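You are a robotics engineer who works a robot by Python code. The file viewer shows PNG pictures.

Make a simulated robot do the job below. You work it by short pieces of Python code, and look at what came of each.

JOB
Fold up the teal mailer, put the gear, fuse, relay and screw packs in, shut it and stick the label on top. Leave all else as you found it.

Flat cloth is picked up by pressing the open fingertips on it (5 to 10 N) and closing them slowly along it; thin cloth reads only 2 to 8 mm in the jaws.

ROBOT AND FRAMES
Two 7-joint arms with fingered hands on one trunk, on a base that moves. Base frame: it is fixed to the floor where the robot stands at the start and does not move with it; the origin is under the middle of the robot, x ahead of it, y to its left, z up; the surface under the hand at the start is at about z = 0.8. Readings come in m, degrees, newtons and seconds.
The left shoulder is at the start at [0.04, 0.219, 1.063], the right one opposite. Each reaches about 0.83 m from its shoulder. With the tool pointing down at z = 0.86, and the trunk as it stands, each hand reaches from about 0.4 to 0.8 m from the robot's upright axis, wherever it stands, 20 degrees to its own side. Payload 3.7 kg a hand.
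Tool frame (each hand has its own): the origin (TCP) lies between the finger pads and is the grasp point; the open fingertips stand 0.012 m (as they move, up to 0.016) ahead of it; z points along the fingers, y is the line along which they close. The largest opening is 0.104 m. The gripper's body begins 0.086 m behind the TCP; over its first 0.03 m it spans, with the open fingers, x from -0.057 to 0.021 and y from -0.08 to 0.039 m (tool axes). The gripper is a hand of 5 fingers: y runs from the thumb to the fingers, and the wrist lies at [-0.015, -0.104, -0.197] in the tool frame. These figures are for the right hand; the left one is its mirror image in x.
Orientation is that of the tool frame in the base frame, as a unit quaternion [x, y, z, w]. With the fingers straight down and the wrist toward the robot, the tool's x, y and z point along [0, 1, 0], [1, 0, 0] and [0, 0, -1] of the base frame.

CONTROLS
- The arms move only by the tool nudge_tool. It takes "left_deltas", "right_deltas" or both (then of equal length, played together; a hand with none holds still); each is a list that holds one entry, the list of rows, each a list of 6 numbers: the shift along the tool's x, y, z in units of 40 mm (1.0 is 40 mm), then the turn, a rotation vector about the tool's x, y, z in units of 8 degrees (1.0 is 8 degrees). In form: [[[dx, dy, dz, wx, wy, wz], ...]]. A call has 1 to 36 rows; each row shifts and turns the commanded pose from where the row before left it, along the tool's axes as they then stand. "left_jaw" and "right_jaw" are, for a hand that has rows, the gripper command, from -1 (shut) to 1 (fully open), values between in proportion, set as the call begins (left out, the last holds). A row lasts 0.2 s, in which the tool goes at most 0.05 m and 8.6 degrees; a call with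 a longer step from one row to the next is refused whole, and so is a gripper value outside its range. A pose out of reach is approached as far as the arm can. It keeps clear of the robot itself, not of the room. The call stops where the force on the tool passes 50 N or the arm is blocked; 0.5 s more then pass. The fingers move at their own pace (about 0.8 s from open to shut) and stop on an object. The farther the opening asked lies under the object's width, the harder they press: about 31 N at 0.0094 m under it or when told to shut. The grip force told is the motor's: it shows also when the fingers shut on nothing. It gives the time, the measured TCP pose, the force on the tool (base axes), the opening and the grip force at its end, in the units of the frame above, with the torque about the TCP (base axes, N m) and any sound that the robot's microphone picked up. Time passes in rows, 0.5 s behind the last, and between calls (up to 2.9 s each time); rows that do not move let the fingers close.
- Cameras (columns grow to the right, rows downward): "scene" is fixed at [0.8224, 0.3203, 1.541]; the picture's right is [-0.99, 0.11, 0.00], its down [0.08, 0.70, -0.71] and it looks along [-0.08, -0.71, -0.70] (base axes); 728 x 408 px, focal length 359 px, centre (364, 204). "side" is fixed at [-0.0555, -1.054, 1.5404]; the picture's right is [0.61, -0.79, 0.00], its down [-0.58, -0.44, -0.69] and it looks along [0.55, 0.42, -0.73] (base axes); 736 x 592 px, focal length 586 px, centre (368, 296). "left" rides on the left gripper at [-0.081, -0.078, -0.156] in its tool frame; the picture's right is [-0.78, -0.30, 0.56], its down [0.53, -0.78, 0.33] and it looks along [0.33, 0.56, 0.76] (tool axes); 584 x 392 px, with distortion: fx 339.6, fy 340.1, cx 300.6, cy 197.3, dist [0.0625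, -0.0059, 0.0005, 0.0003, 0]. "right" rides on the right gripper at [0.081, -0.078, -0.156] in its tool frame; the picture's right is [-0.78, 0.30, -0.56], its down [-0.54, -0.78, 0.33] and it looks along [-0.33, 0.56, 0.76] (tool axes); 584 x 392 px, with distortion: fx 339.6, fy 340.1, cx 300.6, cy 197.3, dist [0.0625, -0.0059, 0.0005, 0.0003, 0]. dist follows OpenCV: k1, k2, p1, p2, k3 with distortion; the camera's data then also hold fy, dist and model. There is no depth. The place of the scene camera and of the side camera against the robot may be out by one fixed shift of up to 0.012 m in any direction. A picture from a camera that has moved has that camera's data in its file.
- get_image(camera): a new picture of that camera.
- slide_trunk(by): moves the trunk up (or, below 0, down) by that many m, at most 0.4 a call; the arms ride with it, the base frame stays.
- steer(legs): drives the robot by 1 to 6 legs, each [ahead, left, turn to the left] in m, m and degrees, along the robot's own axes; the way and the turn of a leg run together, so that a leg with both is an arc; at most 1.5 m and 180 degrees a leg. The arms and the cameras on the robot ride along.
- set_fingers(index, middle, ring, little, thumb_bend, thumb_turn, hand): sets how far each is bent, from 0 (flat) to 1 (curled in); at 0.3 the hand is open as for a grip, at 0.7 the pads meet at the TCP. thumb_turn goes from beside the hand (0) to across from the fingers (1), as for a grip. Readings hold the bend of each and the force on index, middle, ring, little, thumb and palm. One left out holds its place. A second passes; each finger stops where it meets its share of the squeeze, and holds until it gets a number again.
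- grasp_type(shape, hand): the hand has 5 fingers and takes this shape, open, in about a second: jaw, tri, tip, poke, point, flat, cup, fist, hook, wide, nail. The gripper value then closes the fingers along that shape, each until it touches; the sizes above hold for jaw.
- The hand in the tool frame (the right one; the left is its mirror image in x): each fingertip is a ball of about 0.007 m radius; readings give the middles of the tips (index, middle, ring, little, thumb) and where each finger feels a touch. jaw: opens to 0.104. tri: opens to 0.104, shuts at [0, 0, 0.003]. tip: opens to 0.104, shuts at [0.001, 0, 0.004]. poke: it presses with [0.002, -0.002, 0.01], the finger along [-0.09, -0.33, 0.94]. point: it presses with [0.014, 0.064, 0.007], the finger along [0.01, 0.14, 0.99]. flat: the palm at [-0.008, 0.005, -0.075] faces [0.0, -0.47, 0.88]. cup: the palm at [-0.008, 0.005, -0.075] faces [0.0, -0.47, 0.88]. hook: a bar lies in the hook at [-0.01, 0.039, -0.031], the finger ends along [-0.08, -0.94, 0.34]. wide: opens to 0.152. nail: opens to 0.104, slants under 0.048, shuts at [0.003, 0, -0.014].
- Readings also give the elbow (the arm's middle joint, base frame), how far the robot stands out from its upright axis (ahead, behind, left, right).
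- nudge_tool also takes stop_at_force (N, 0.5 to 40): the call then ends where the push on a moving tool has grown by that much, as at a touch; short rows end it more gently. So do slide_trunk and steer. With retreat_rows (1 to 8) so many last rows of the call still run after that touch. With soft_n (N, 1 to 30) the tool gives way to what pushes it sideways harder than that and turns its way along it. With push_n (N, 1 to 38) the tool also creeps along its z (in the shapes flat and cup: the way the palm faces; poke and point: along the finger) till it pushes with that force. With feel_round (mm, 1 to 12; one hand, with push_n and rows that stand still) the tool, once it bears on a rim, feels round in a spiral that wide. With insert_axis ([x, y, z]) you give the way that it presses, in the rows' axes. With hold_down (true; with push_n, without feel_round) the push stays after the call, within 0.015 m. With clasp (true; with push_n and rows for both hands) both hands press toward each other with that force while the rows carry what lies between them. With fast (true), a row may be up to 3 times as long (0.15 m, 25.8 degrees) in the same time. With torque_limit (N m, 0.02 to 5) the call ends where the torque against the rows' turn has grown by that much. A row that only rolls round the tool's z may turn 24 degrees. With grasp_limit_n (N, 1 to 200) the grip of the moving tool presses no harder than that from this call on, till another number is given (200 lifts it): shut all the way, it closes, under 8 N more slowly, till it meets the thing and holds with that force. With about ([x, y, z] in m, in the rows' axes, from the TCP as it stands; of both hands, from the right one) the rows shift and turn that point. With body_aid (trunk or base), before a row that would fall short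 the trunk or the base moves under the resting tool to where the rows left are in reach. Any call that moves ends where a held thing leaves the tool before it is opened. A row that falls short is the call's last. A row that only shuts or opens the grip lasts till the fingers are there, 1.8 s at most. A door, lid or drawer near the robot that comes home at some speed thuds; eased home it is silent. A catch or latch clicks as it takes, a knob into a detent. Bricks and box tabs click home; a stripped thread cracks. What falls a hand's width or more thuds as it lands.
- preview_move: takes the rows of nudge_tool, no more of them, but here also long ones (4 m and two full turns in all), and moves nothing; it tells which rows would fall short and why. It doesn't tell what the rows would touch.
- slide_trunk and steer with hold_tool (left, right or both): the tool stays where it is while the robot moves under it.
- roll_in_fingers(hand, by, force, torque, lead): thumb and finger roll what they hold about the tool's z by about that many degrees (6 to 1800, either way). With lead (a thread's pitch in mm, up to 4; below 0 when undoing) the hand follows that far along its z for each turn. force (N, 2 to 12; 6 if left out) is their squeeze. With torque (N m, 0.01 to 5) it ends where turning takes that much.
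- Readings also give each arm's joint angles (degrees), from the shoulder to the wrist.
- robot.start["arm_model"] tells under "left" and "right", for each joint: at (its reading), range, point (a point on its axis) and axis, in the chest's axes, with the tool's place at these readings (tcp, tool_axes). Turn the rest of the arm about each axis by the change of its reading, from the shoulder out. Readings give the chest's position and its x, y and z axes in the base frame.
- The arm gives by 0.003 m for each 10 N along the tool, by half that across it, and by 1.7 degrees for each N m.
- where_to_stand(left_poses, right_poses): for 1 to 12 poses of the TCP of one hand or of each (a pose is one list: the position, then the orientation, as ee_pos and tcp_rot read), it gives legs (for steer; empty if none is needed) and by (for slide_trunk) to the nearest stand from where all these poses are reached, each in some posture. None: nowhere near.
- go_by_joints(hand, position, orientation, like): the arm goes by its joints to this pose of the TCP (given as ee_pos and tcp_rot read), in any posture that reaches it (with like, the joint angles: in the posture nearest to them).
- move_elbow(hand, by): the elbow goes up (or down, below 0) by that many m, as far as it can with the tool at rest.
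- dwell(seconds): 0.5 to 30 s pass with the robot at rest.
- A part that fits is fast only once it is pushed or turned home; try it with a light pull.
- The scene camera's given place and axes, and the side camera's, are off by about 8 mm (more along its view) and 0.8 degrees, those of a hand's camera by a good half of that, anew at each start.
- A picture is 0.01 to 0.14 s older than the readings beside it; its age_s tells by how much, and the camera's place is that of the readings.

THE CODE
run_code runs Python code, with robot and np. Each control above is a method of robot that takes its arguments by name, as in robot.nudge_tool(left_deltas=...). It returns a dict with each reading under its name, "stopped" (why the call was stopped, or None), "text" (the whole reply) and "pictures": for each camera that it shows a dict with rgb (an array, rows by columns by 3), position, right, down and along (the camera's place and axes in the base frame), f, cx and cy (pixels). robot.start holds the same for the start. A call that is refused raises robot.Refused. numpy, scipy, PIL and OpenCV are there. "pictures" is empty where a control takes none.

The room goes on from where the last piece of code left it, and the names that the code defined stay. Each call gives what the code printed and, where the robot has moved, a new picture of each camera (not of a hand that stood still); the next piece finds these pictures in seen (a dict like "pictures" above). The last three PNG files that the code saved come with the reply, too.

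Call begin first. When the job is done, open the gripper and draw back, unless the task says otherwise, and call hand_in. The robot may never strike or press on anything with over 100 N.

Request:
begin()

```text
The code runs in /workdir/runs/start0.
time_s: 0.0
left_ee_pos: [0.5767, -0.0017, 0.993]
left_tcp_rot: [0.707, 0.707, 0.0, -0.001]
left_wrist_force: [-1.1, 0.0, 0.3]
left_moment: [0.02, -0.01, -0.01]
left_width: 0.1035
left_finger_force: 0.1
left_shape: jaw
left_bend: [0.3, 0.3, 0.3, 0.3, 0.3, 0.97]
left_finger forces: [0.0, 0.0, 0.0, 0.0, 0.0, 0.0]
left_fingertips: [[-0.0057, 0.0578, 0.0034], [0.0108, 0.0591, 0.0037], [0.0276, 0.0604, -0.0004], [0.0435, 0.0571, -0.0192], [0.0003, -0.059, 0.0023]]
left_joint angles: [100.5, 13.4, -81.0, 79.9, -115.8, 87.7, -115.0]
left_elbow: [0.3456, 0.2703, 1.1223]
right_ee_pos: [0.4446, -0.4097, 0.919]
right_tcp_rot: [0.707, 0.707, 0.0, -0.002]
right_wrist_force: [0.1, 0.3, 0.0]
right_moment: [0.0, 0.01, -0.01]
right_width: 0.1036
right_finger_force: 0.1
right_shape: jaw
right_bend: [0.3, 0.3, 0.3, 0.3, 0.3, 0.97]
right_finger forces: [0.1, 0.0, 0.0, 0.1, 0.0, 0.0]
right_fingertips: [[0.0059, 0.0581, 0.0029], [-0.0102, 0.0587, 0.0039], [-0.0284, 0.0592, -0.0004], [-0.0431, 0.0575, -0.0189], [0.0, -0.0585, 0.0021]]
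right_joint angles: [-5.1, 101.8, 7.6, 114.4, 83.2, -54.5, 31.7]
right_elbow: [0.0674, -0.5298, 1.1254]
trunk travel left (down, up): [-0.3, 0.171]
robot x, y, heading: [0.0006, 0.0005, 0.1]
stands out: [0.654, 0.398, 0.339, 0.602]
chest position: [0.0012, -0.0021, 1.0616]
chest axes: [[1.0, 0.0, -0.0015], [0.0, 1.0, 0.0019], [0.0015, -0.0019, 1.0]]
at 0 s; pictures: scene, right, left, side
```

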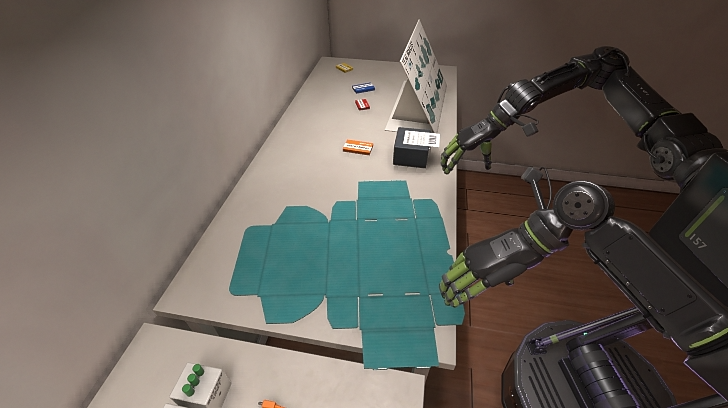

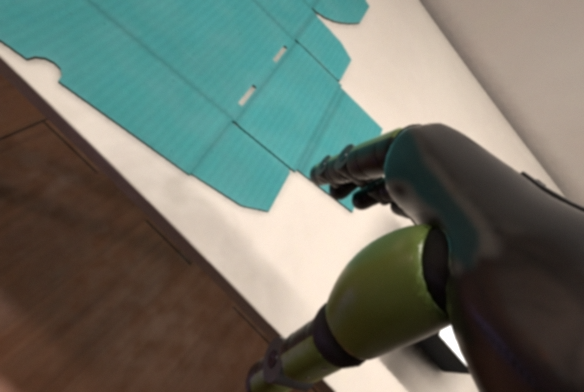

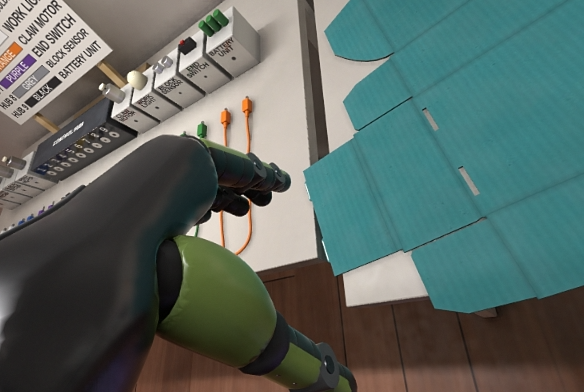

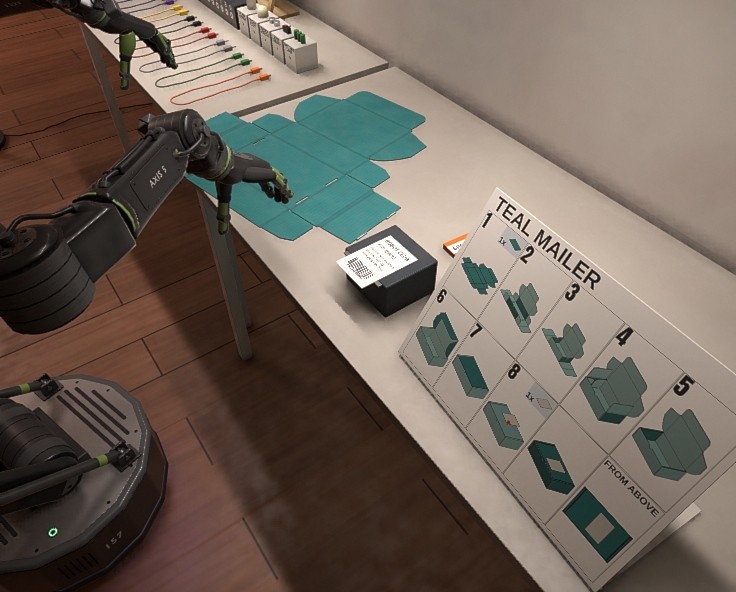

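```python
from PIL import Image
import cv2, os, json
print(os.getcwd())
print(robot.start.keys())
P=robot.start['pictures']
for k,v in P.items():
    print(k,{a:(b if a!='rgb' else b.shape) for a,b in v.items()})
def crop(img,box,s,name):
    im=Image.fromarray(np.asarray(img).astype(np.uint8)).crop(box)
    im=im.resize((int(im.width*s),int(im.height*s)),Image.LANCZOS); im.save(name)
crop(P['side']['rgb'],(390,170,736,592),3,'a.png')
crop(P['scene']['rgb'],(200,160,500,390),4,'b.png')
crop(P['scene']['rgb'],(310,10,480,180),6,'c.png')
print(robot.start['arm_model'])
```

```text
/workdir/runs/start0
dict_keys(['stopped', 'text', 'time_s', 'left_ee_pos', 'left_tcp_rot', 'left_wrist_force', 'left_moment', 'left_width', 'left_finger_force', 'left_shape', 'left_bend', 'left_finger forces', 'left_fingertips', 'left_joint angles', 'left_elbow', 'right_ee_pos', 'right_tcp_rot', 'right_wrist_force', 'right_moment', 'right_width', 'right_finger_force', 'right_shape', 'right_bend', 'right_finger forces', 'right_fingertips', 'right_joint angles', 'right_elbow', 'trunk travel left (down, up)', 'robot x, y, heading', 'stands out', 'chest position', 'chest axes', 'pictures', 'arm_model'])
scene {'position': array([0.8224, 0.3203, 1.541 ]), 'right': array([-0.9938,  0.1112,  0.    ]), 'down': array([ 0.0779,  0.6968, -0.713 ]), 'along': array([-0.0793, -0.7086, -0.7011]), 'f': 359.1, 'cx': 364.0, 'cy': 204.0, 'age_s': 0.098, 'rgb': (408, 728, 3)}
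right {'position': array([ 0.3654, -0.3272,  1.0759]), 'right': array([ 0.2984, -0.777 ,  0.5543]), 'down': array([-0.7763, -0.5355, -0.3327]), 'along': array([ 0.5553, -0.3311, -0.7629]), 'f': 339.6, 'cx': 300.6, 'cy': 197.3, 'fy': 340.1, 'dist': array([ 0.0625, -0.0059,  0.0005,  0.0003,  0.    ]), 'model': 'radial', 'age_s': 0.024, 'rgb': (392, 584, 3)}
left {'position': array([ 0.4992, -0.0818,  1.147 ]), 'right': array([-0.2974, -0.7752, -0.5572]), 'down': array([-0.777 ,  0.5357, -0.3306]), 'along': array([ 0.5549,  0.3347, -0.7616]), 'f': 339.6, 'cx': 300.6, 'cy': 197.3, 'fy': 340.1, 'dist': array([ 0.0625, -0.0059,  0.0005,  0.0003,  0.    ]), 'model': 'radial', 'age_s': 0.029, 'rgb': (392, 584, 3)}
side {'position': array([-0.0555, -1.054 ,  1.5404]), 'right': array([ 0.6085, -0.7935,  0.    ]), 'down': array([-0.5766, -0.4421, -0.6871]), 'along': array([ 0.5452,  0.4181, -0.7266]), 'f': 585.9, 'cx': 368.0, 'cy': 296.0, 'age_s': 0.101, 'rgb': (592, 736, 3)}
{'left': {'at': [100.48, 13.37, -81.05, 79.85, -115.75, 87.67, -115.01], 'range': [[-66.0, 170.0], [-23.0, 147.0], [-147.0, 147.0], [2.0, 144.0], [-164.0, 164.0], [-115.0, 115.0], [-172.0, 172.0]], 'point': [[0.0384, 0.1526, 0.0004], [0.0384, 0.2212, 0.0002], [0.1294, 0.2432, 0.0172], [0.3457, 0.2754, 0.0606], [0.3977, 0.1985, 0.0845], [0.4696, 0.0184, 0.1293], [0.5028, 0.0182, 0.0855]], 'axis': [[0.0, -1.0, 0.0019], [-0.1835, 0.0019, 0.983], [-0.9564, -0.2315, -0.1781], [0.2166, -0.1533, -0.9642], [-0.3614, 0.9049, -0.225], [0.7227, 0.4243, 0.5456], [-0.6034, 0.0023, 0.7975]], 'slides': [False, False, False, False, False, False, False], 'tcp': [0.5745, 0.0028, -0.0677], 'tool_axes': [[0.0, 1.0, -0.0029], [1.0, 0.0, 0.0019], [0.0019, -0.0029, -1.0]]}, 'right': {'at': [-5.14, 101.85, 7.64, 114.36, 83.23, -54.49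, 31.71], 'range': [[-66.0, 170.0], [-23.0, 147.0], [-147.0, 147.0], [2.0, 144.0], [-164.0, 164.0], [-115.0, 115.0], [-172.0, 172.0]], 'point': [[0.0384, -0.1486, 0.0009], [0.0384, -0.2171, 0.0011], [0.0401, -0.3102, 0.0207], [0.0641, -0.5269, 0.0674], [0.1572, -0.5043, 0.0671], [0.3369, -0.419, 0.0578], [0.37, -0.4191, 0.0139]], 'axis': [[0.0, -1.0, 0.0019], [-0.9961, 0.0002, 0.0881], [0.0181, -0.9783, 0.2063], [-0.047, 0.2053, 0.9776], [0.9023, 0.4285, -0.0466], [0.4199, -0.8496, 0.3191], [0.6031, -0.0015, -0.7976]], 'slides': [False, False, False, False, False, False, False], 'tcp': [0.4416, -0.4044, -0.1393], 'tool_axes': [[-0.0008, 1.0, -0.0025], [1.0, 0.0008, 0.0017], [0.0017, -0.0025, -1.0]]}}
at 0 s; pictures: a.png, b.png, c.png
```

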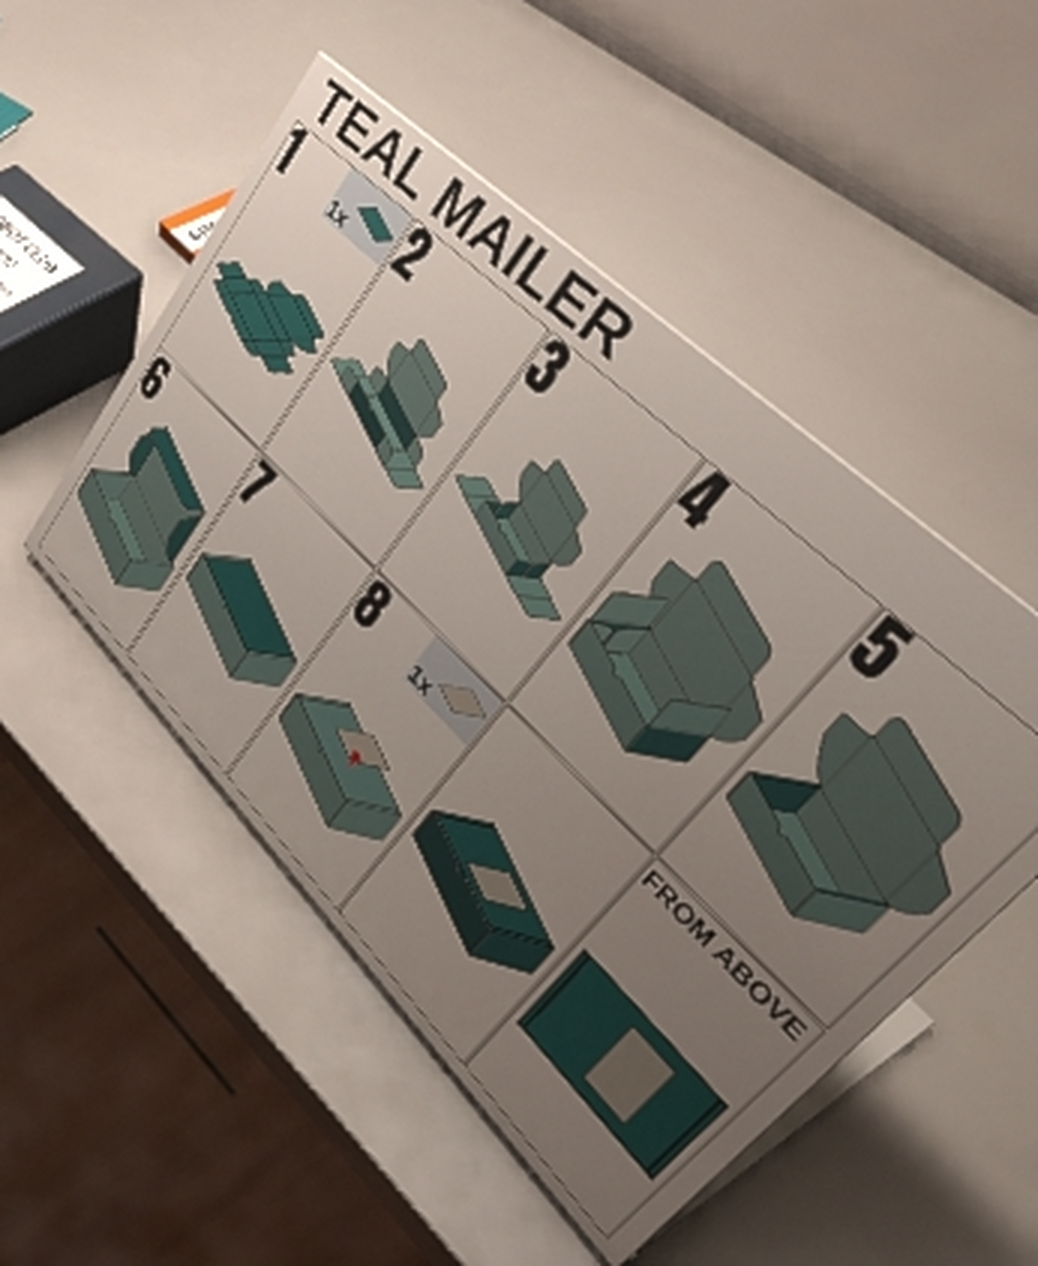

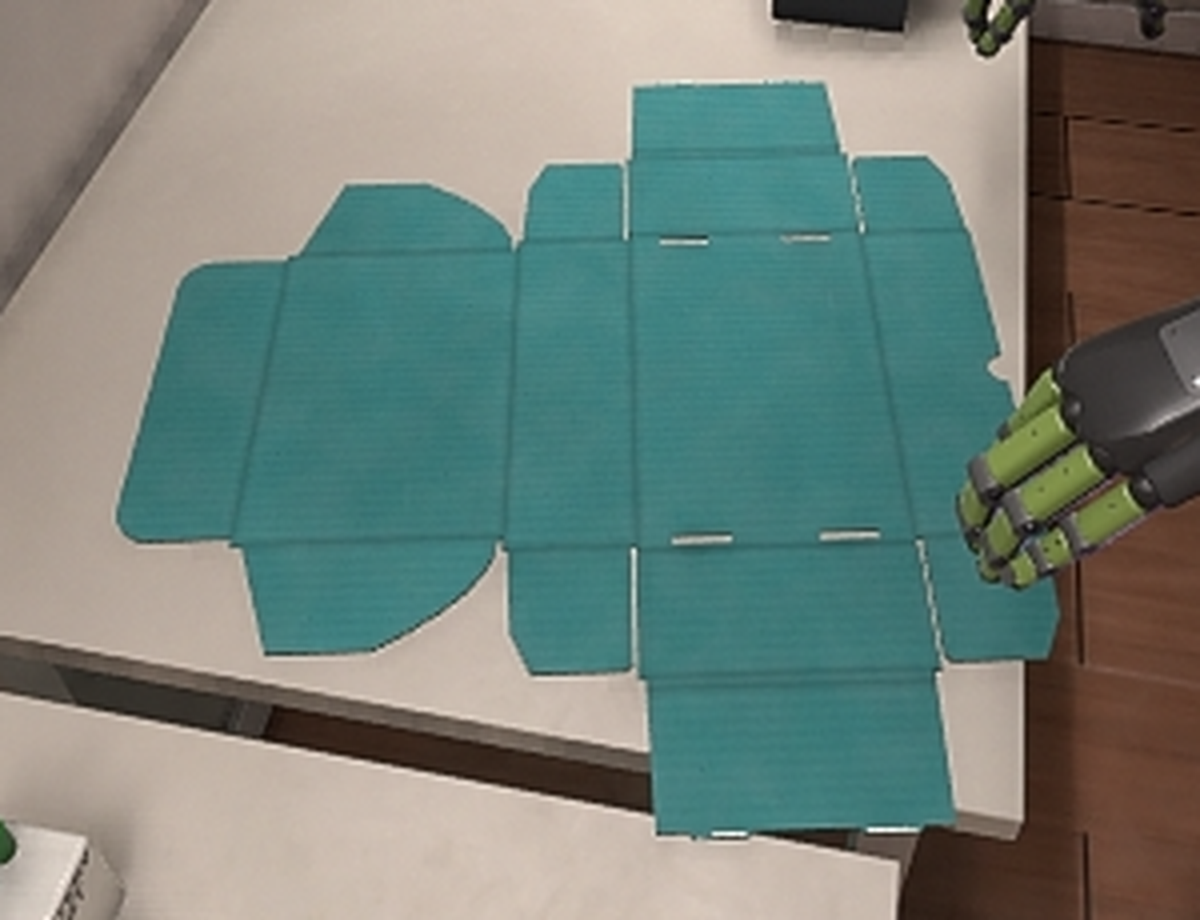

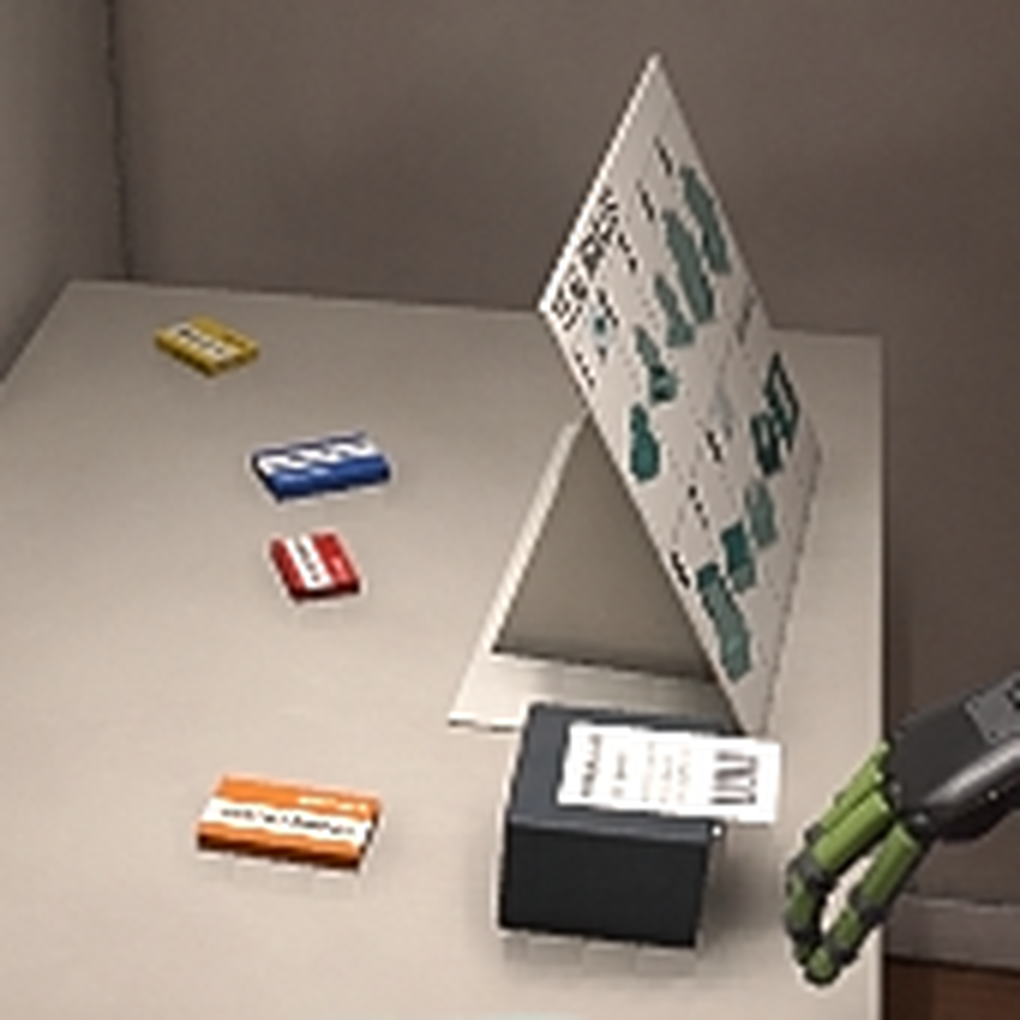

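```python
from scipy.spatial.transform import Rotation as Rot
def proj(c,Pw):
    Pw=np.asarray(Pw,float); d=Pw-c['position']
    x=d@c['right']; y=d@c['down']; z=d@c['along']
    x=x/z; y=y/z
    if 'dist' in c and c['dist'] is not None:
        k1,k2,p1,p2,k3=c['dist']; r2=x*x+y*y; g=1+k1*r2+k2*r2*r2+k3*r2**3
        x,y=x*g+2*p1*x*y+p2*(r2+2*x*x), y*g+p1*(r2+2*y*y)+2*p2*x*y
    return np.stack([c['f']*x+c['cx'],c.get('fy',c['f'])*y+c['cy']],-1)
def ray(c,u,v):
    x=(u-c['cx'])/c['f']; y=(v-c['cy'])/c.get('fy',c['f'])
    if 'dist' in c and c['dist'] is not None:
        K=np.array([[c['f'],0,c['cx']],[0,c['fy'],c['cy']],[0,0,1]])
        x,y=cv2.undistortPoints(np.array([[[u,v]]],float),K,np.array(c['dist']))[0,0]
    d=x*c['right']+y*c['down']+c['along']; return d/np.linalg.norm(d)
def onz(c,u,v,z):
    d=ray(c,u,v); t=(z-c['position'][2])/d[2]; return c['position']+t*d
def tri(obs):
    A=np.zeros((3,3));b=np.zeros(3)
    for c,u,v in obs:
        d=ray(c,u,v);M=np.eye(3)-np.outer(d,d);A+=M;b+=M@c['position']
    p=np.linalg.solve(A,b)
    return p,[float(np.linalg.norm(np.cross(ray(c,u,v),p-c['position']))) for c,u,v in obs]
def topview(c,xr,yr,z,ppm,name=None,grid=0.05):
    # picture: up = +x, right = -y
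    xs=np.arange(xr[1],xr[0],-1/ppm); ys=np.arange(yr[1],yr[0],-1/ppm)
    X,Y=np.meshgrid(xs,ys,indexing='ij')
    Pw=np.stack([X,Y,np.full_like(X,z)],-1)
    uv=proj(c,Pw).astype(np.float32)
    uv[((Pw-c['position'])@c['along'])<0.02]=-10
    im=cv2.remap(np.asarray(c['rgb']).astype(np.uint8),uv[...,0]-0.5,uv[...,1]-0.5,cv2.INTER_CUBIC)
    if grid:
        ov=im.copy()
        for x in np.arange(np.ceil(xr[0]/grid)*grid,xr[1],grid):
            r=int(round((xr[1]-x)*ppm)); cv2.line(ov,(0,r),(im.shape[1],r),(255,255,0),1); cv2.putText(im,'%.2f'%x,(2,r-2),0,0.45,(255,0,0),1);cv2.putText(ov,'%.2f'%x,(2,r-2),0,0.45,(255,0,0),1)
        for y in np.arange(np.ceil(yr[0]/grid)*grid,yr[1],grid):
            q=int(round((yr[1]-y)*ppm)); cv2.line(ov,(q,0),(q,im.shape[0]),(255,255,0),1); cv2.putText(im,'%.2f'%y,(q+2,12),0,0.45,(255,0,0),1);cv2.putText(ov,'%.2f'%y,(q+2,12),0,0.45,(255,0,0),1)
        im=cv2.addWeighted(im,0.75,ov,0.25,0)
    if name: Image.fromarray(im).save(name)
    return im
topview(P['scene'],(0.4,1.25),(-0.45,0.25),0.8,1500,'a.png')
topview(P['side'],(0.4,1.25),(-0.45,0.25),0.8,1500,'b.png')
# card
src=np.float32([[390+320/3,170+52/3],[390+28/3,170+548/3],[390+612/3,170+1266/3],[0,0]])
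c=P['side']
print(onz(c,390+28/3,170+548/3,0.8),onz(c,390+612/3,170+1266/3,0.8))
src=np.float32([[297,122],[880,608],[655,857],[160,358]])/3+np.float32([390,170])
dst=np.float32([[40,100],[1160,100],[1160,500],[40,500]])
H=cv2.getPerspectiveTransform(src,dst)
im=cv2.warpPerspective(np.asarray(c['rgb']).astype(np.uint8),H,(1500,960),flags=cv2.INTER_CUBIC); Image.fromarray(im).save('c.png')
```

```text
[ 0.43181851 -0.7431974   0.8       ] [ 0.28143044 -1.1307683   0.8       ]
at 0 s; pictures: a.png, b.png, c.png
```

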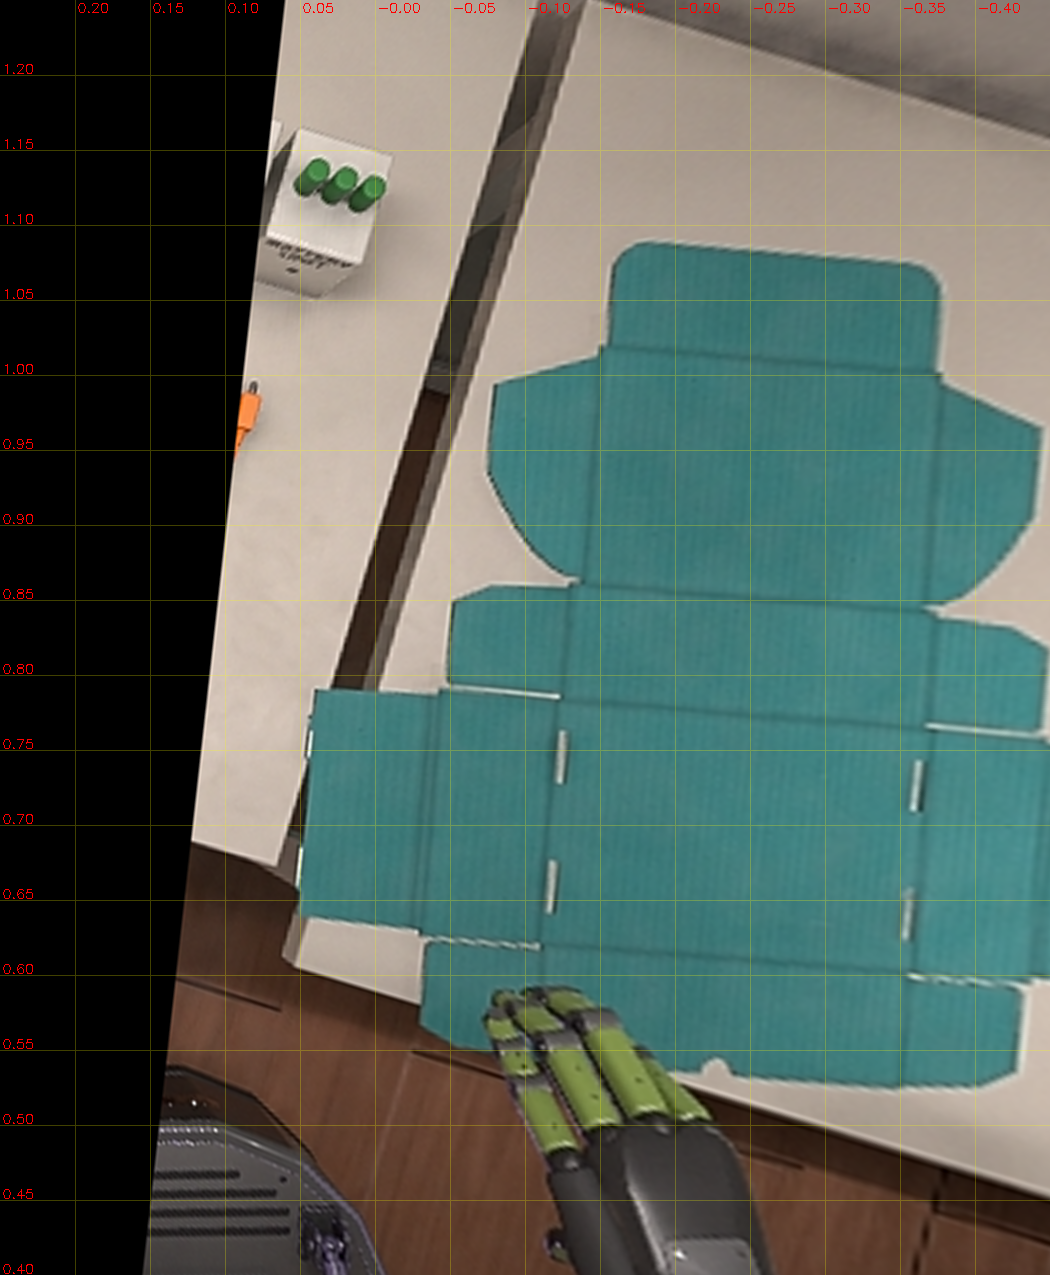

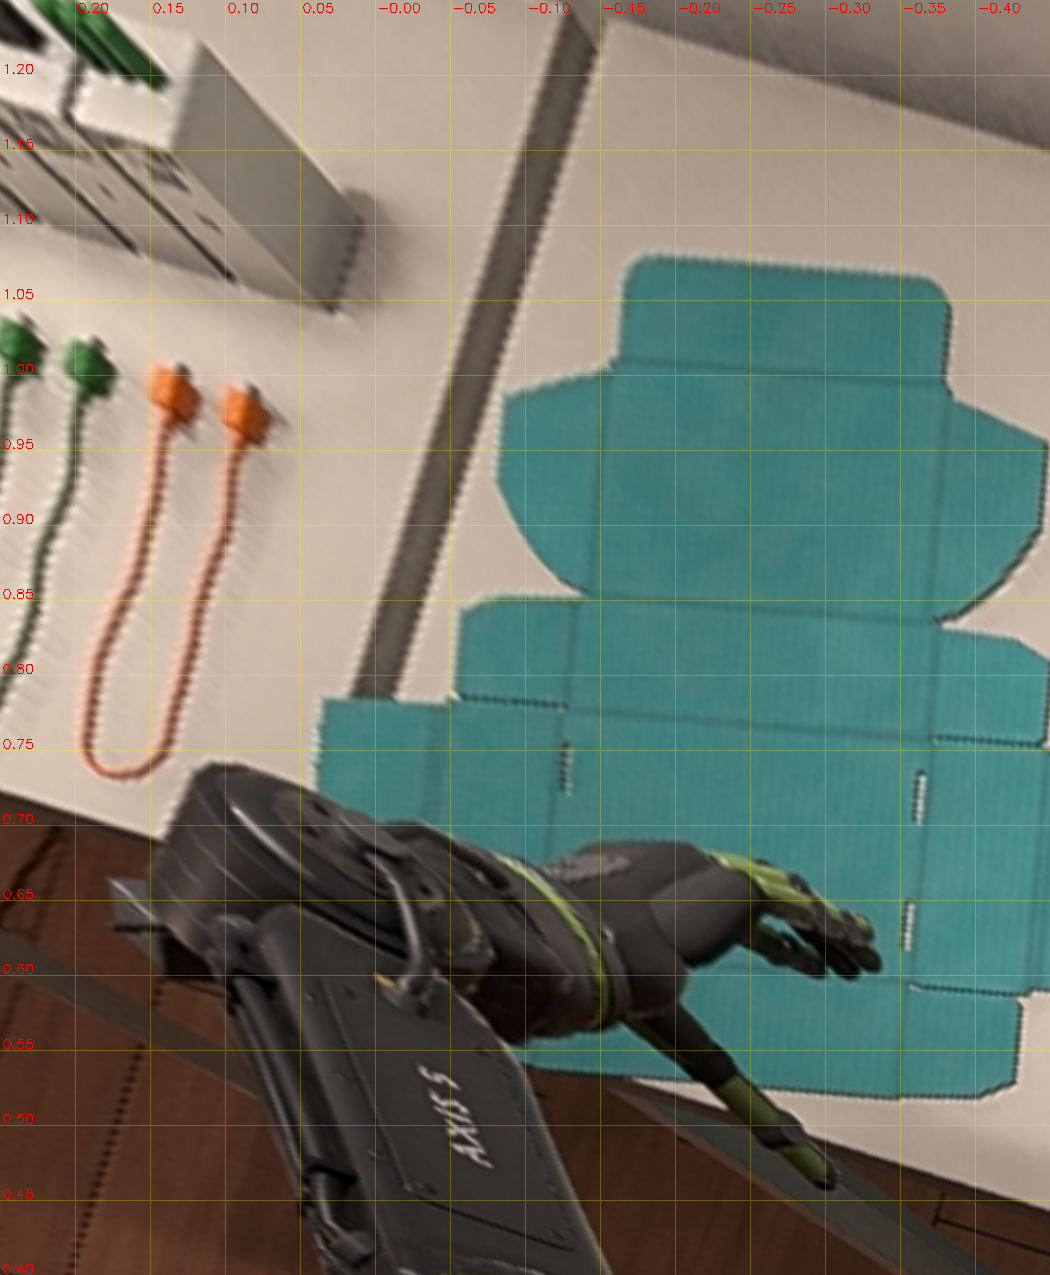

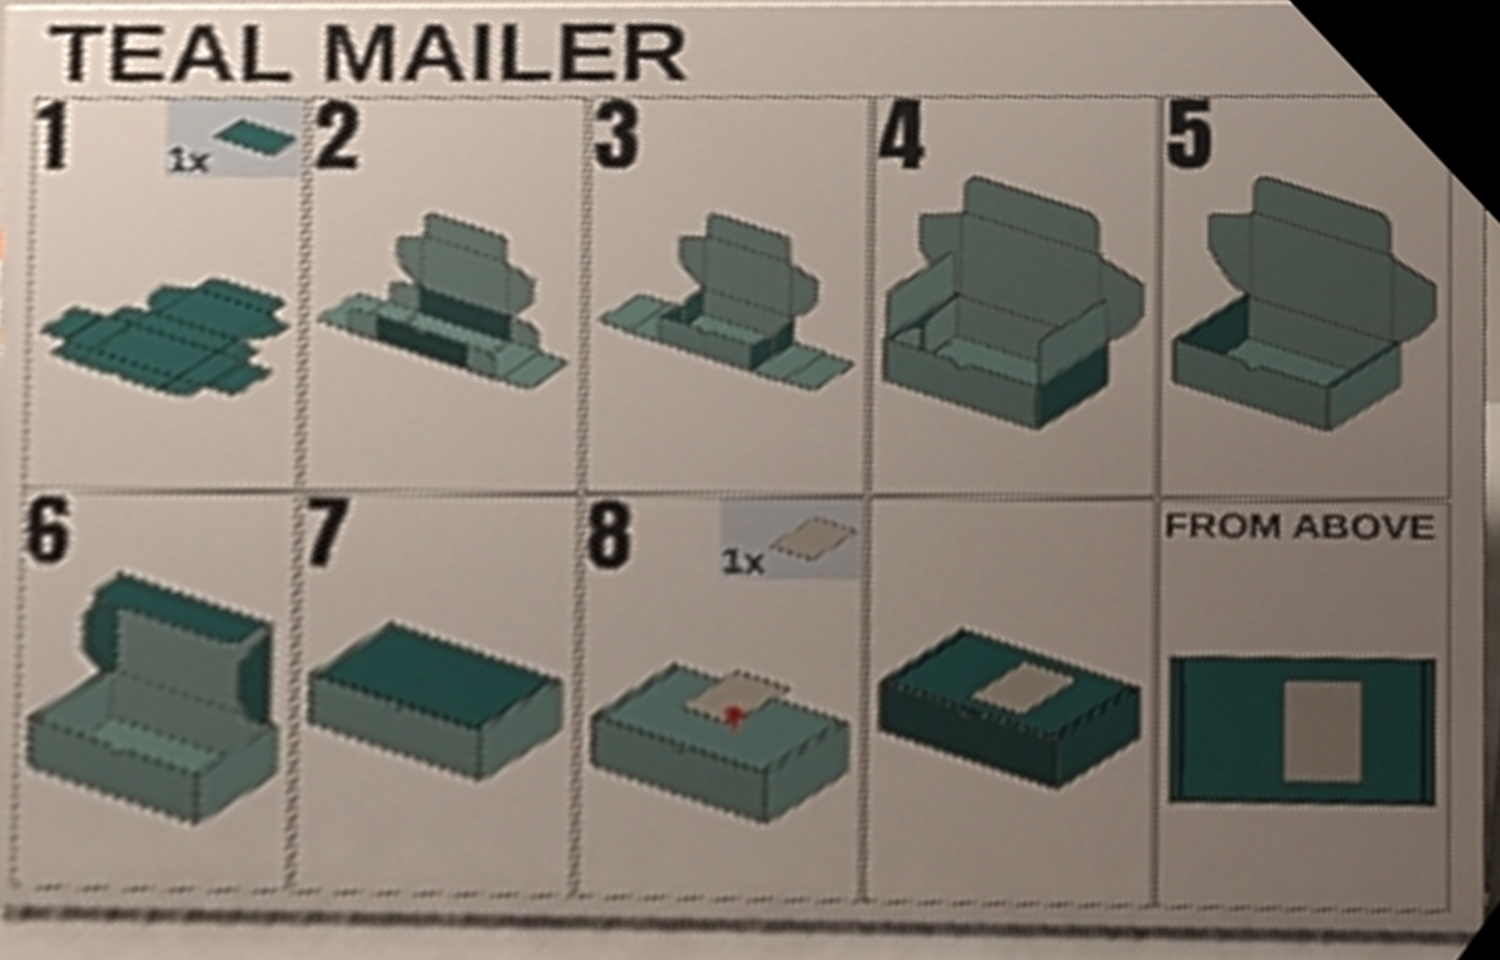

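```python
import time
np.set_printoptions(precision=4,suppress=True,linewidth=200)
S=dict(robot.start)
def upd(r):
    global S
    for k,v in r.items():
        if k not in('pictures',): S[k]=v
    return r
def pose(h): return np.array(S[h+'_ee_pos'],float), Rot.from_quat(S[h+'_tcp_rot']).as_matrix()
def tips(h):
    p,R=pose(h); return p+np.array(S[h+'_fingertips'])@R.T
FK={}
for b in [0,0.15,0.3,0.45,0.6,0.7,0.85,1.0]:
    r=upd(robot.set_fingers(index=b,middle=b,ring=b,little=b,thumb_bend=0.0,thumb_turn=0.0,hand='left'))
    FK[b]=np.array(r['left_fingertips']); print(b,r['left_bend'],FK[b].tolist())
print(r['text'])
r=upd(robot.set_fingers(index=0,middle=0,ring=0,little=0,hand='left'))
TK={}
for tt in [0,0.5,1.0]:
    for b in [0,0.3,0.6,1.0]:
        r=upd(robot.set_fingers(thumb_bend=b,thumb_turn=tt,hand='left'))
        TK[(tt,b)]=np.array(r['left_fingertips'][4]); print(tt,b,r['left_bend'],TK[(tt,b)])
r=upd(robot.grasp_type(shape='flat',hand='left'));print(r['left_bend'],r['left_fingertips'])
```

```text
0 [0.1, 0.0, 0.0, 0.03, 0.04, 0.35] [[-0.01, 0.0852, -0.0126], [0.0106, 0.1055, -0.019], [0.0333, 0.0975, -0.0233], [0.0524, 0.0736, -0.0331], [-0.0886, -0.0665, -0.0485]]
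0.15 [0.14, 0.15, 0.16, 0.13, 0.0, 0.03] [[-0.008, 0.0803, -0.0077], [0.0112, 0.0842, -0.0037], [0.0297, 0.081, -0.0093], [0.0482, 0.068, -0.0275], [-0.1072, -0.0485, -0.0871]]
0.3 [0.32, 0.3, 0.3, 0.29, 0.01, 0.0] [[-0.0064, 0.0575, 0.0025], [0.0114, 0.0585, 0.0043], [0.0281, 0.0598, 0.0003], [0.0438, 0.058, -0.0184], [-0.1069, -0.0457, -0.0906]]
0.45 [0.45, 0.45, 0.45, 0.44, 0.01, 0.0] [[-0.0059, 0.0387, 0.0043], [0.0109, 0.0391, 0.0038], [0.0279, 0.0401, 0.0011], [0.0429, 0.0418, -0.0126], [-0.1069, -0.0457, -0.0906]]
0.6 [0.6, 0.6, 0.59, 0.53, 0.01, 0.0] [[-0.0064, 0.0199, 0.004], [0.0112, 0.0192, 0.0042], [0.0289, 0.0213, 0.0], [0.0436, 0.0308, -0.0107], [-0.1069, -0.0457, -0.0906]]
0.7 [0.7, 0.7, 0.7, 0.69, 0.01, 0.0] [[-0.006, 0.0063, 0.004], [0.0111, 0.0072, 0.004], [0.0282, 0.008, 0.0003], [0.0412, 0.0109, -0.0119], [-0.1069, -0.0457, -0.0906]]
0.85 [0.78, 0.81, 0.81, 0.77, 0.01, 0.0] [[-0.0044, -0.0094, -0.011], [0.0101, -0.0134, -0.0181], [0.0233, -0.0146, -0.0221], [0.0402, -0.0067, -0.0211], [-0.1069, -0.0457, -0.0906]]
1.0 [0.87, 0.94, 0.94, 0.89, 0.0, 0.0] [[-0.0032, -0.0182, -0.0315], [0.0098, -0.0158, -0.0474], [0.0232, -0.0202, -0.0518], [0.0322, -0.0188, -0.0462], [-0.1069, -0.0457, -0.0906]]
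time_s: 10.2
left_ee_pos: [0.5752, -0.0001, 0.9937]
left_tcp_rot: [0.707, 0.707, 0.0, -0.001]
left_wrist_force: [1.0, 0.6, 0.0]
left_mean force: [0.0, 0.03, -0.35]
left_moment: [0.0, -0.01, 0.02]
left_width: 0.1073
left_finger_force: 0.1
left_shape: fingers
left_bend: [0.87, 0.94, 0.94, 0.89, 0.0, 0.0]
left_finger forces: [0.0, 0.0, 0.0, 0.0, 0.0, 0.0]
left_fingertips: [[-0.0032, -0.0182, -0.0315], [0.0098, -0.0158, -0.0474], [0.0232, -0.0202, -0.0518], [0.0322, -0.0188, -0.0462], [-0.1069, -0.0457, -0.0906]]
left_joint angles: [100.6, 13.5, -81.0, 80.1, -115.6, 87.9, -115.0]
left_elbow: [0.3477, 0.2739, 1.1236]
right_ee_pos: [0.4447, -0.4096, 0.9185]
right_tcp_rot: [0.707, 0.707, 0.0, -0.002]
right_wrist_force: [1.1, -0.6, 1.0]
right_mean force: [0.01, -0.17, 0.04]
right_moment: [0.0, 0.0, -0.03]
right_width: 0.1036
right_finger_force: 0.0
right_shape: jaw
right_bend: [0.3, 0.3, 0.3, 0.3, 0.3, 0.97]
right_finger forces: [0.0, 0.0, 0.0, 0.1, 0.1, 0.1]
right_fingertips: [[0.0059, 0.0581, 0.0029], [-0.0102, 0.0587, 0.0039], [-0.0284, 0.0592, -0.0004], [-0.0431, 0.0575, -0.0189], [0.0, -0.0585, 0.0021]]
right_joint angles: [-5.4, 101.9, 7.7, 114.3, 83.3, -54.4, 31.7]
right_elbow: [0.063, -0.5262, 1.1295]
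trunk travel left (down, up): [-0.3, 0.171]
robot x, y, heading: [0.0006, 0.0005, 0.1]
stands out: [0.62, 0.398, 0.34, 0.602]
chest position: [0.0012, -0.0021, 1.0616]
chest axes: [[1.0, 0.0, -0.0015], [0.0, 1.0, 0.0019], [0.0015, -0.0019, 1.0]]
0 0 [0.07, 0.18, 0.21, 0.04, 0.06, 0.0] [-0.1081 -0.0437 -0.088 ]
0 0.3 [0.0, 0.03, 0.0, 0.0, 0.29, 0.01] [-0.1074 -0.0277 -0.0799]
0 0.6 [0.0, 0.0, 0.0, 0.0, 0.41, 0.13] [-0.0957  0.0037 -0.0654]
0 1.0 [0.0, 0.0, 0.0, 0.0, 1.0, 0.13] [-0.0398  0.0443 -0.0527]
0.5 0 [0.0, 0.0, 0.0, 0.0, 0.03, 0.37] [-0.0805 -0.0686 -0.039 ]
0.5 0.3 [0.0, 0.0, 0.0, 0.0, 0.3, 0.49] [-0.0727 -0.0563 -0.0212]
0.5 0.6 [0.0, 0.0, 0.0, 0.0, 0.02, 0.46] [-0.0685 -0.0367 -0.0147]
0.5 1.0 [0.0, 0.0, 0.0, 0.0, 0.85, 0.34] [-0.0488  0.021  -0.0193]
1.0 0 [0.0, 0.0, 0.0, 0.0, 0.0, 0.46] [-0.0668 -0.0733 -0.0277]
1.0 0.3 [0.0, 0.0, 0.0, 0.0, 0.31, 0.98] [-0.0013 -0.0591  0.0023]
1.0 0.6 [0.0, 0.0, 0.0, 0.0, 0.32, 1.0] [ 0.0029 -0.0352  0.0063]
1.0 1.0 [0.0, 0.0, 0.0, 0.0, 0.76, 0.86] [-0.0051  0.0163 -0.0043]
[0.0, 0.0, 0.0, 0.0, 0.34, 0.19] [[-0.0114, 0.0962, -0.0246], [0.0111, 0.1061, -0.0195], [0.0315, 0.0978, -0.0248], [0.0553, 0.0759, -0.0358], [-0.0429, 0.0529, -0.0418]]
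at 27 s; pictures: scene, left, side
```

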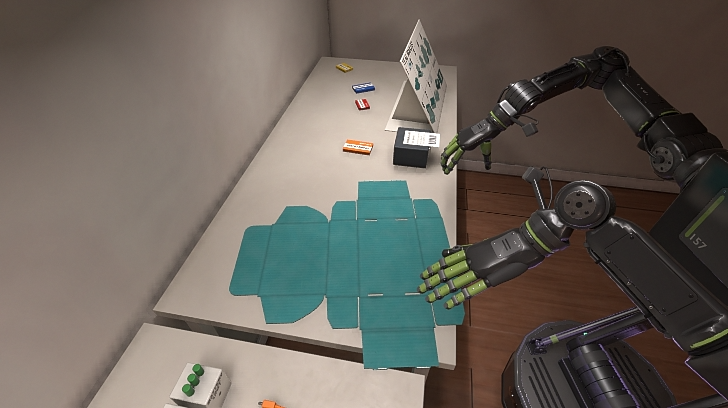

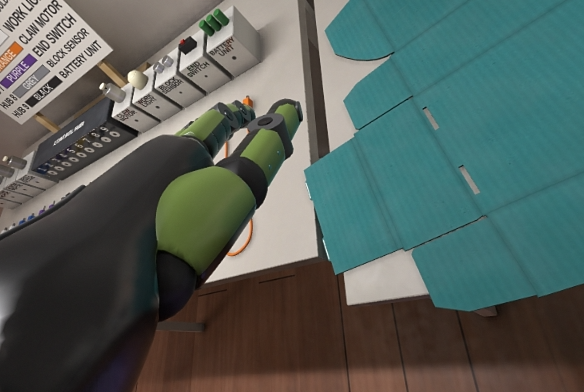

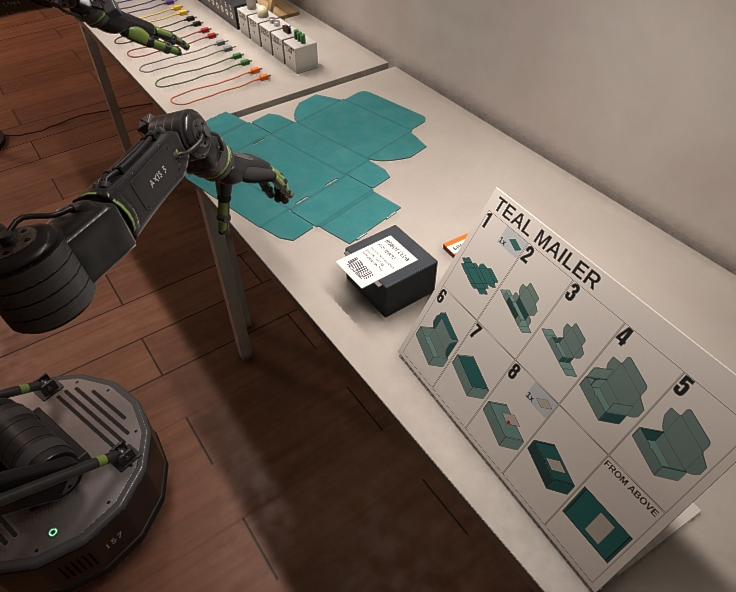

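```python
SH={}
ims=[]
for sh in ['poke','point','hook','fist','nail','tip','tri','jaw']:
    r=upd(robot.grasp_type(shape=sh,hand='left')); r=upd(robot.dwell(seconds=1.0))
    SH[sh]=np.array(r['left_fingertips']); print(sh,r['left_bend'],SH[sh].tolist())
    a=robot.get_image(camera='side')['pictures']['side']['rgb'][0:110,60:230]
    b=robot.get_image(camera='scene')['pictures']['scene']['rgb'][210:320,400:570]
    ims.append(np.vstack([a,b]))
im=np.vstack([np.hstack(ims[:4]),np.hstack(ims[4:])])
crop(im,(0,0,im.shape[1],im.shape[0]),2.4,'a.png')
AM=robot.start['arm_model']
def fk(h,q,full=False):
    m=AM[h]; R=np.eye(3); t=np.zeros(3); pts=[];axs=[]
    for i in range(7):
        a=np.array(m['axis'][i]);a=a/np.linalg.norm(a); p=np.array(m['point'][i])
        pts.append(R@p+t);axs.append(R@a)
        Ri=Rot.from_rotvec(a*np.radians(q[i]-m['at'][i])).as_matrix()
        t=t+R@(p-Ri@p); R=R@Ri
    T=R@np.array(m['tcp'])+t; A=R@np.array(m['tool_axes']).T
    if full: return T,A,np.array(pts),np.array(axs)
    return T,A
for h in ['left','right']:
    T,A=fk(h,S[h+'_joint angles']); C=np.array(S['chest axes']).T
    print(C@T+S['chest position'],S[h+'_ee_pos']); print(C@A)
```

```text
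poke [0.71, 0.93, 0.95, 0.96, 1.0, 1.0] [[-0.0018, -0.0006, 0.0025], [0.0086, -0.0037, -0.0465], [0.0251, -0.007, -0.0552], [0.0366, -0.0089, -0.062], [-0.0058, -0.0029, -0.0405]]
point [0.29, 1.0, 1.0, 1.0, 0.99, 0.87] [[-0.0137, 0.0589, 0.0031], [0.0087, -0.0073, -0.0586], [0.024, -0.0096, -0.0624], [0.037, -0.0092, -0.067], [-0.018, 0.0314, -0.0273]]
hook [0.59, 0.52, 0.58, 0.68, 0.77, 0.14] [[-0.0081, 0.0332, -0.0164], [0.0099, 0.0378, -0.0102], [0.0279, 0.0307, -0.0148], [0.0474, 0.021, -0.0312], [-0.0493, 0.048, -0.0428]]
fist [1.0, 1.0, 1.0, 1.0, 0.86, 0.85] [[-0.0048, -0.0052, -0.0585], [0.0092, -0.0067, -0.0567], [0.0249, -0.0084, -0.0631], [0.0378, -0.0102, -0.0667], [-0.0199, 0.0182, -0.0196]]
nail [0.3, 0.93, 0.95, 0.96, 0.34, 0.97] [[0.0, 0.0582, 0.0019], [0.0091, -0.0039, -0.0471], [0.0247, -0.0071, -0.055], [0.0369, -0.0085, -0.0617], [-0.0002, -0.0583, 0.0009]]
tip [0.3, 0.93, 0.95, 0.96, 0.34, 0.97] [[0.0, 0.0582, 0.0019], [0.0091, -0.0039, -0.0471], [0.0247, -0.0071, -0.055], [0.0369, -0.0085, -0.0617], [-0.0002, -0.0583, 0.0009]]
tri [0.31, 0.3, 0.95, 0.96, 0.34, 0.97] [[-0.0078, 0.0573, 0.0037], [0.0086, 0.0589, 0.0038], [0.0247, -0.0071, -0.055], [0.0369, -0.0085, -0.0617], [-0.0002, -0.0583, 0.0009]]
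jaw [0.32, 0.3, 0.3, 0.32, 0.34, 0.97] [[-0.006, 0.0552, 0.0035], [0.0109, 0.0595, 0.0045], [0.0283, 0.0592, 0.0002], [0.0424, 0.0545, -0.0179], [-0.0002, -0.0583, 0.0009]]
[0.5744 0.0016 0.994 ] [0.5752, -0.0001, 0.9937]
[[ 0.0004  1.     -0.0007]
 [ 1.     -0.0004  0.0006]
 [ 0.0006 -0.0007 -1.    ]]
[ 0.4425 -0.4062  0.9198] [0.4447, -0.4096, 0.9185]
[[-0.0007  1.     -0.0023]
 [ 1.      0.0006  0.0003]
 [ 0.0003 -0.0023 -1.    ]]
at 45 s; pictures: scene, side, a.png
```

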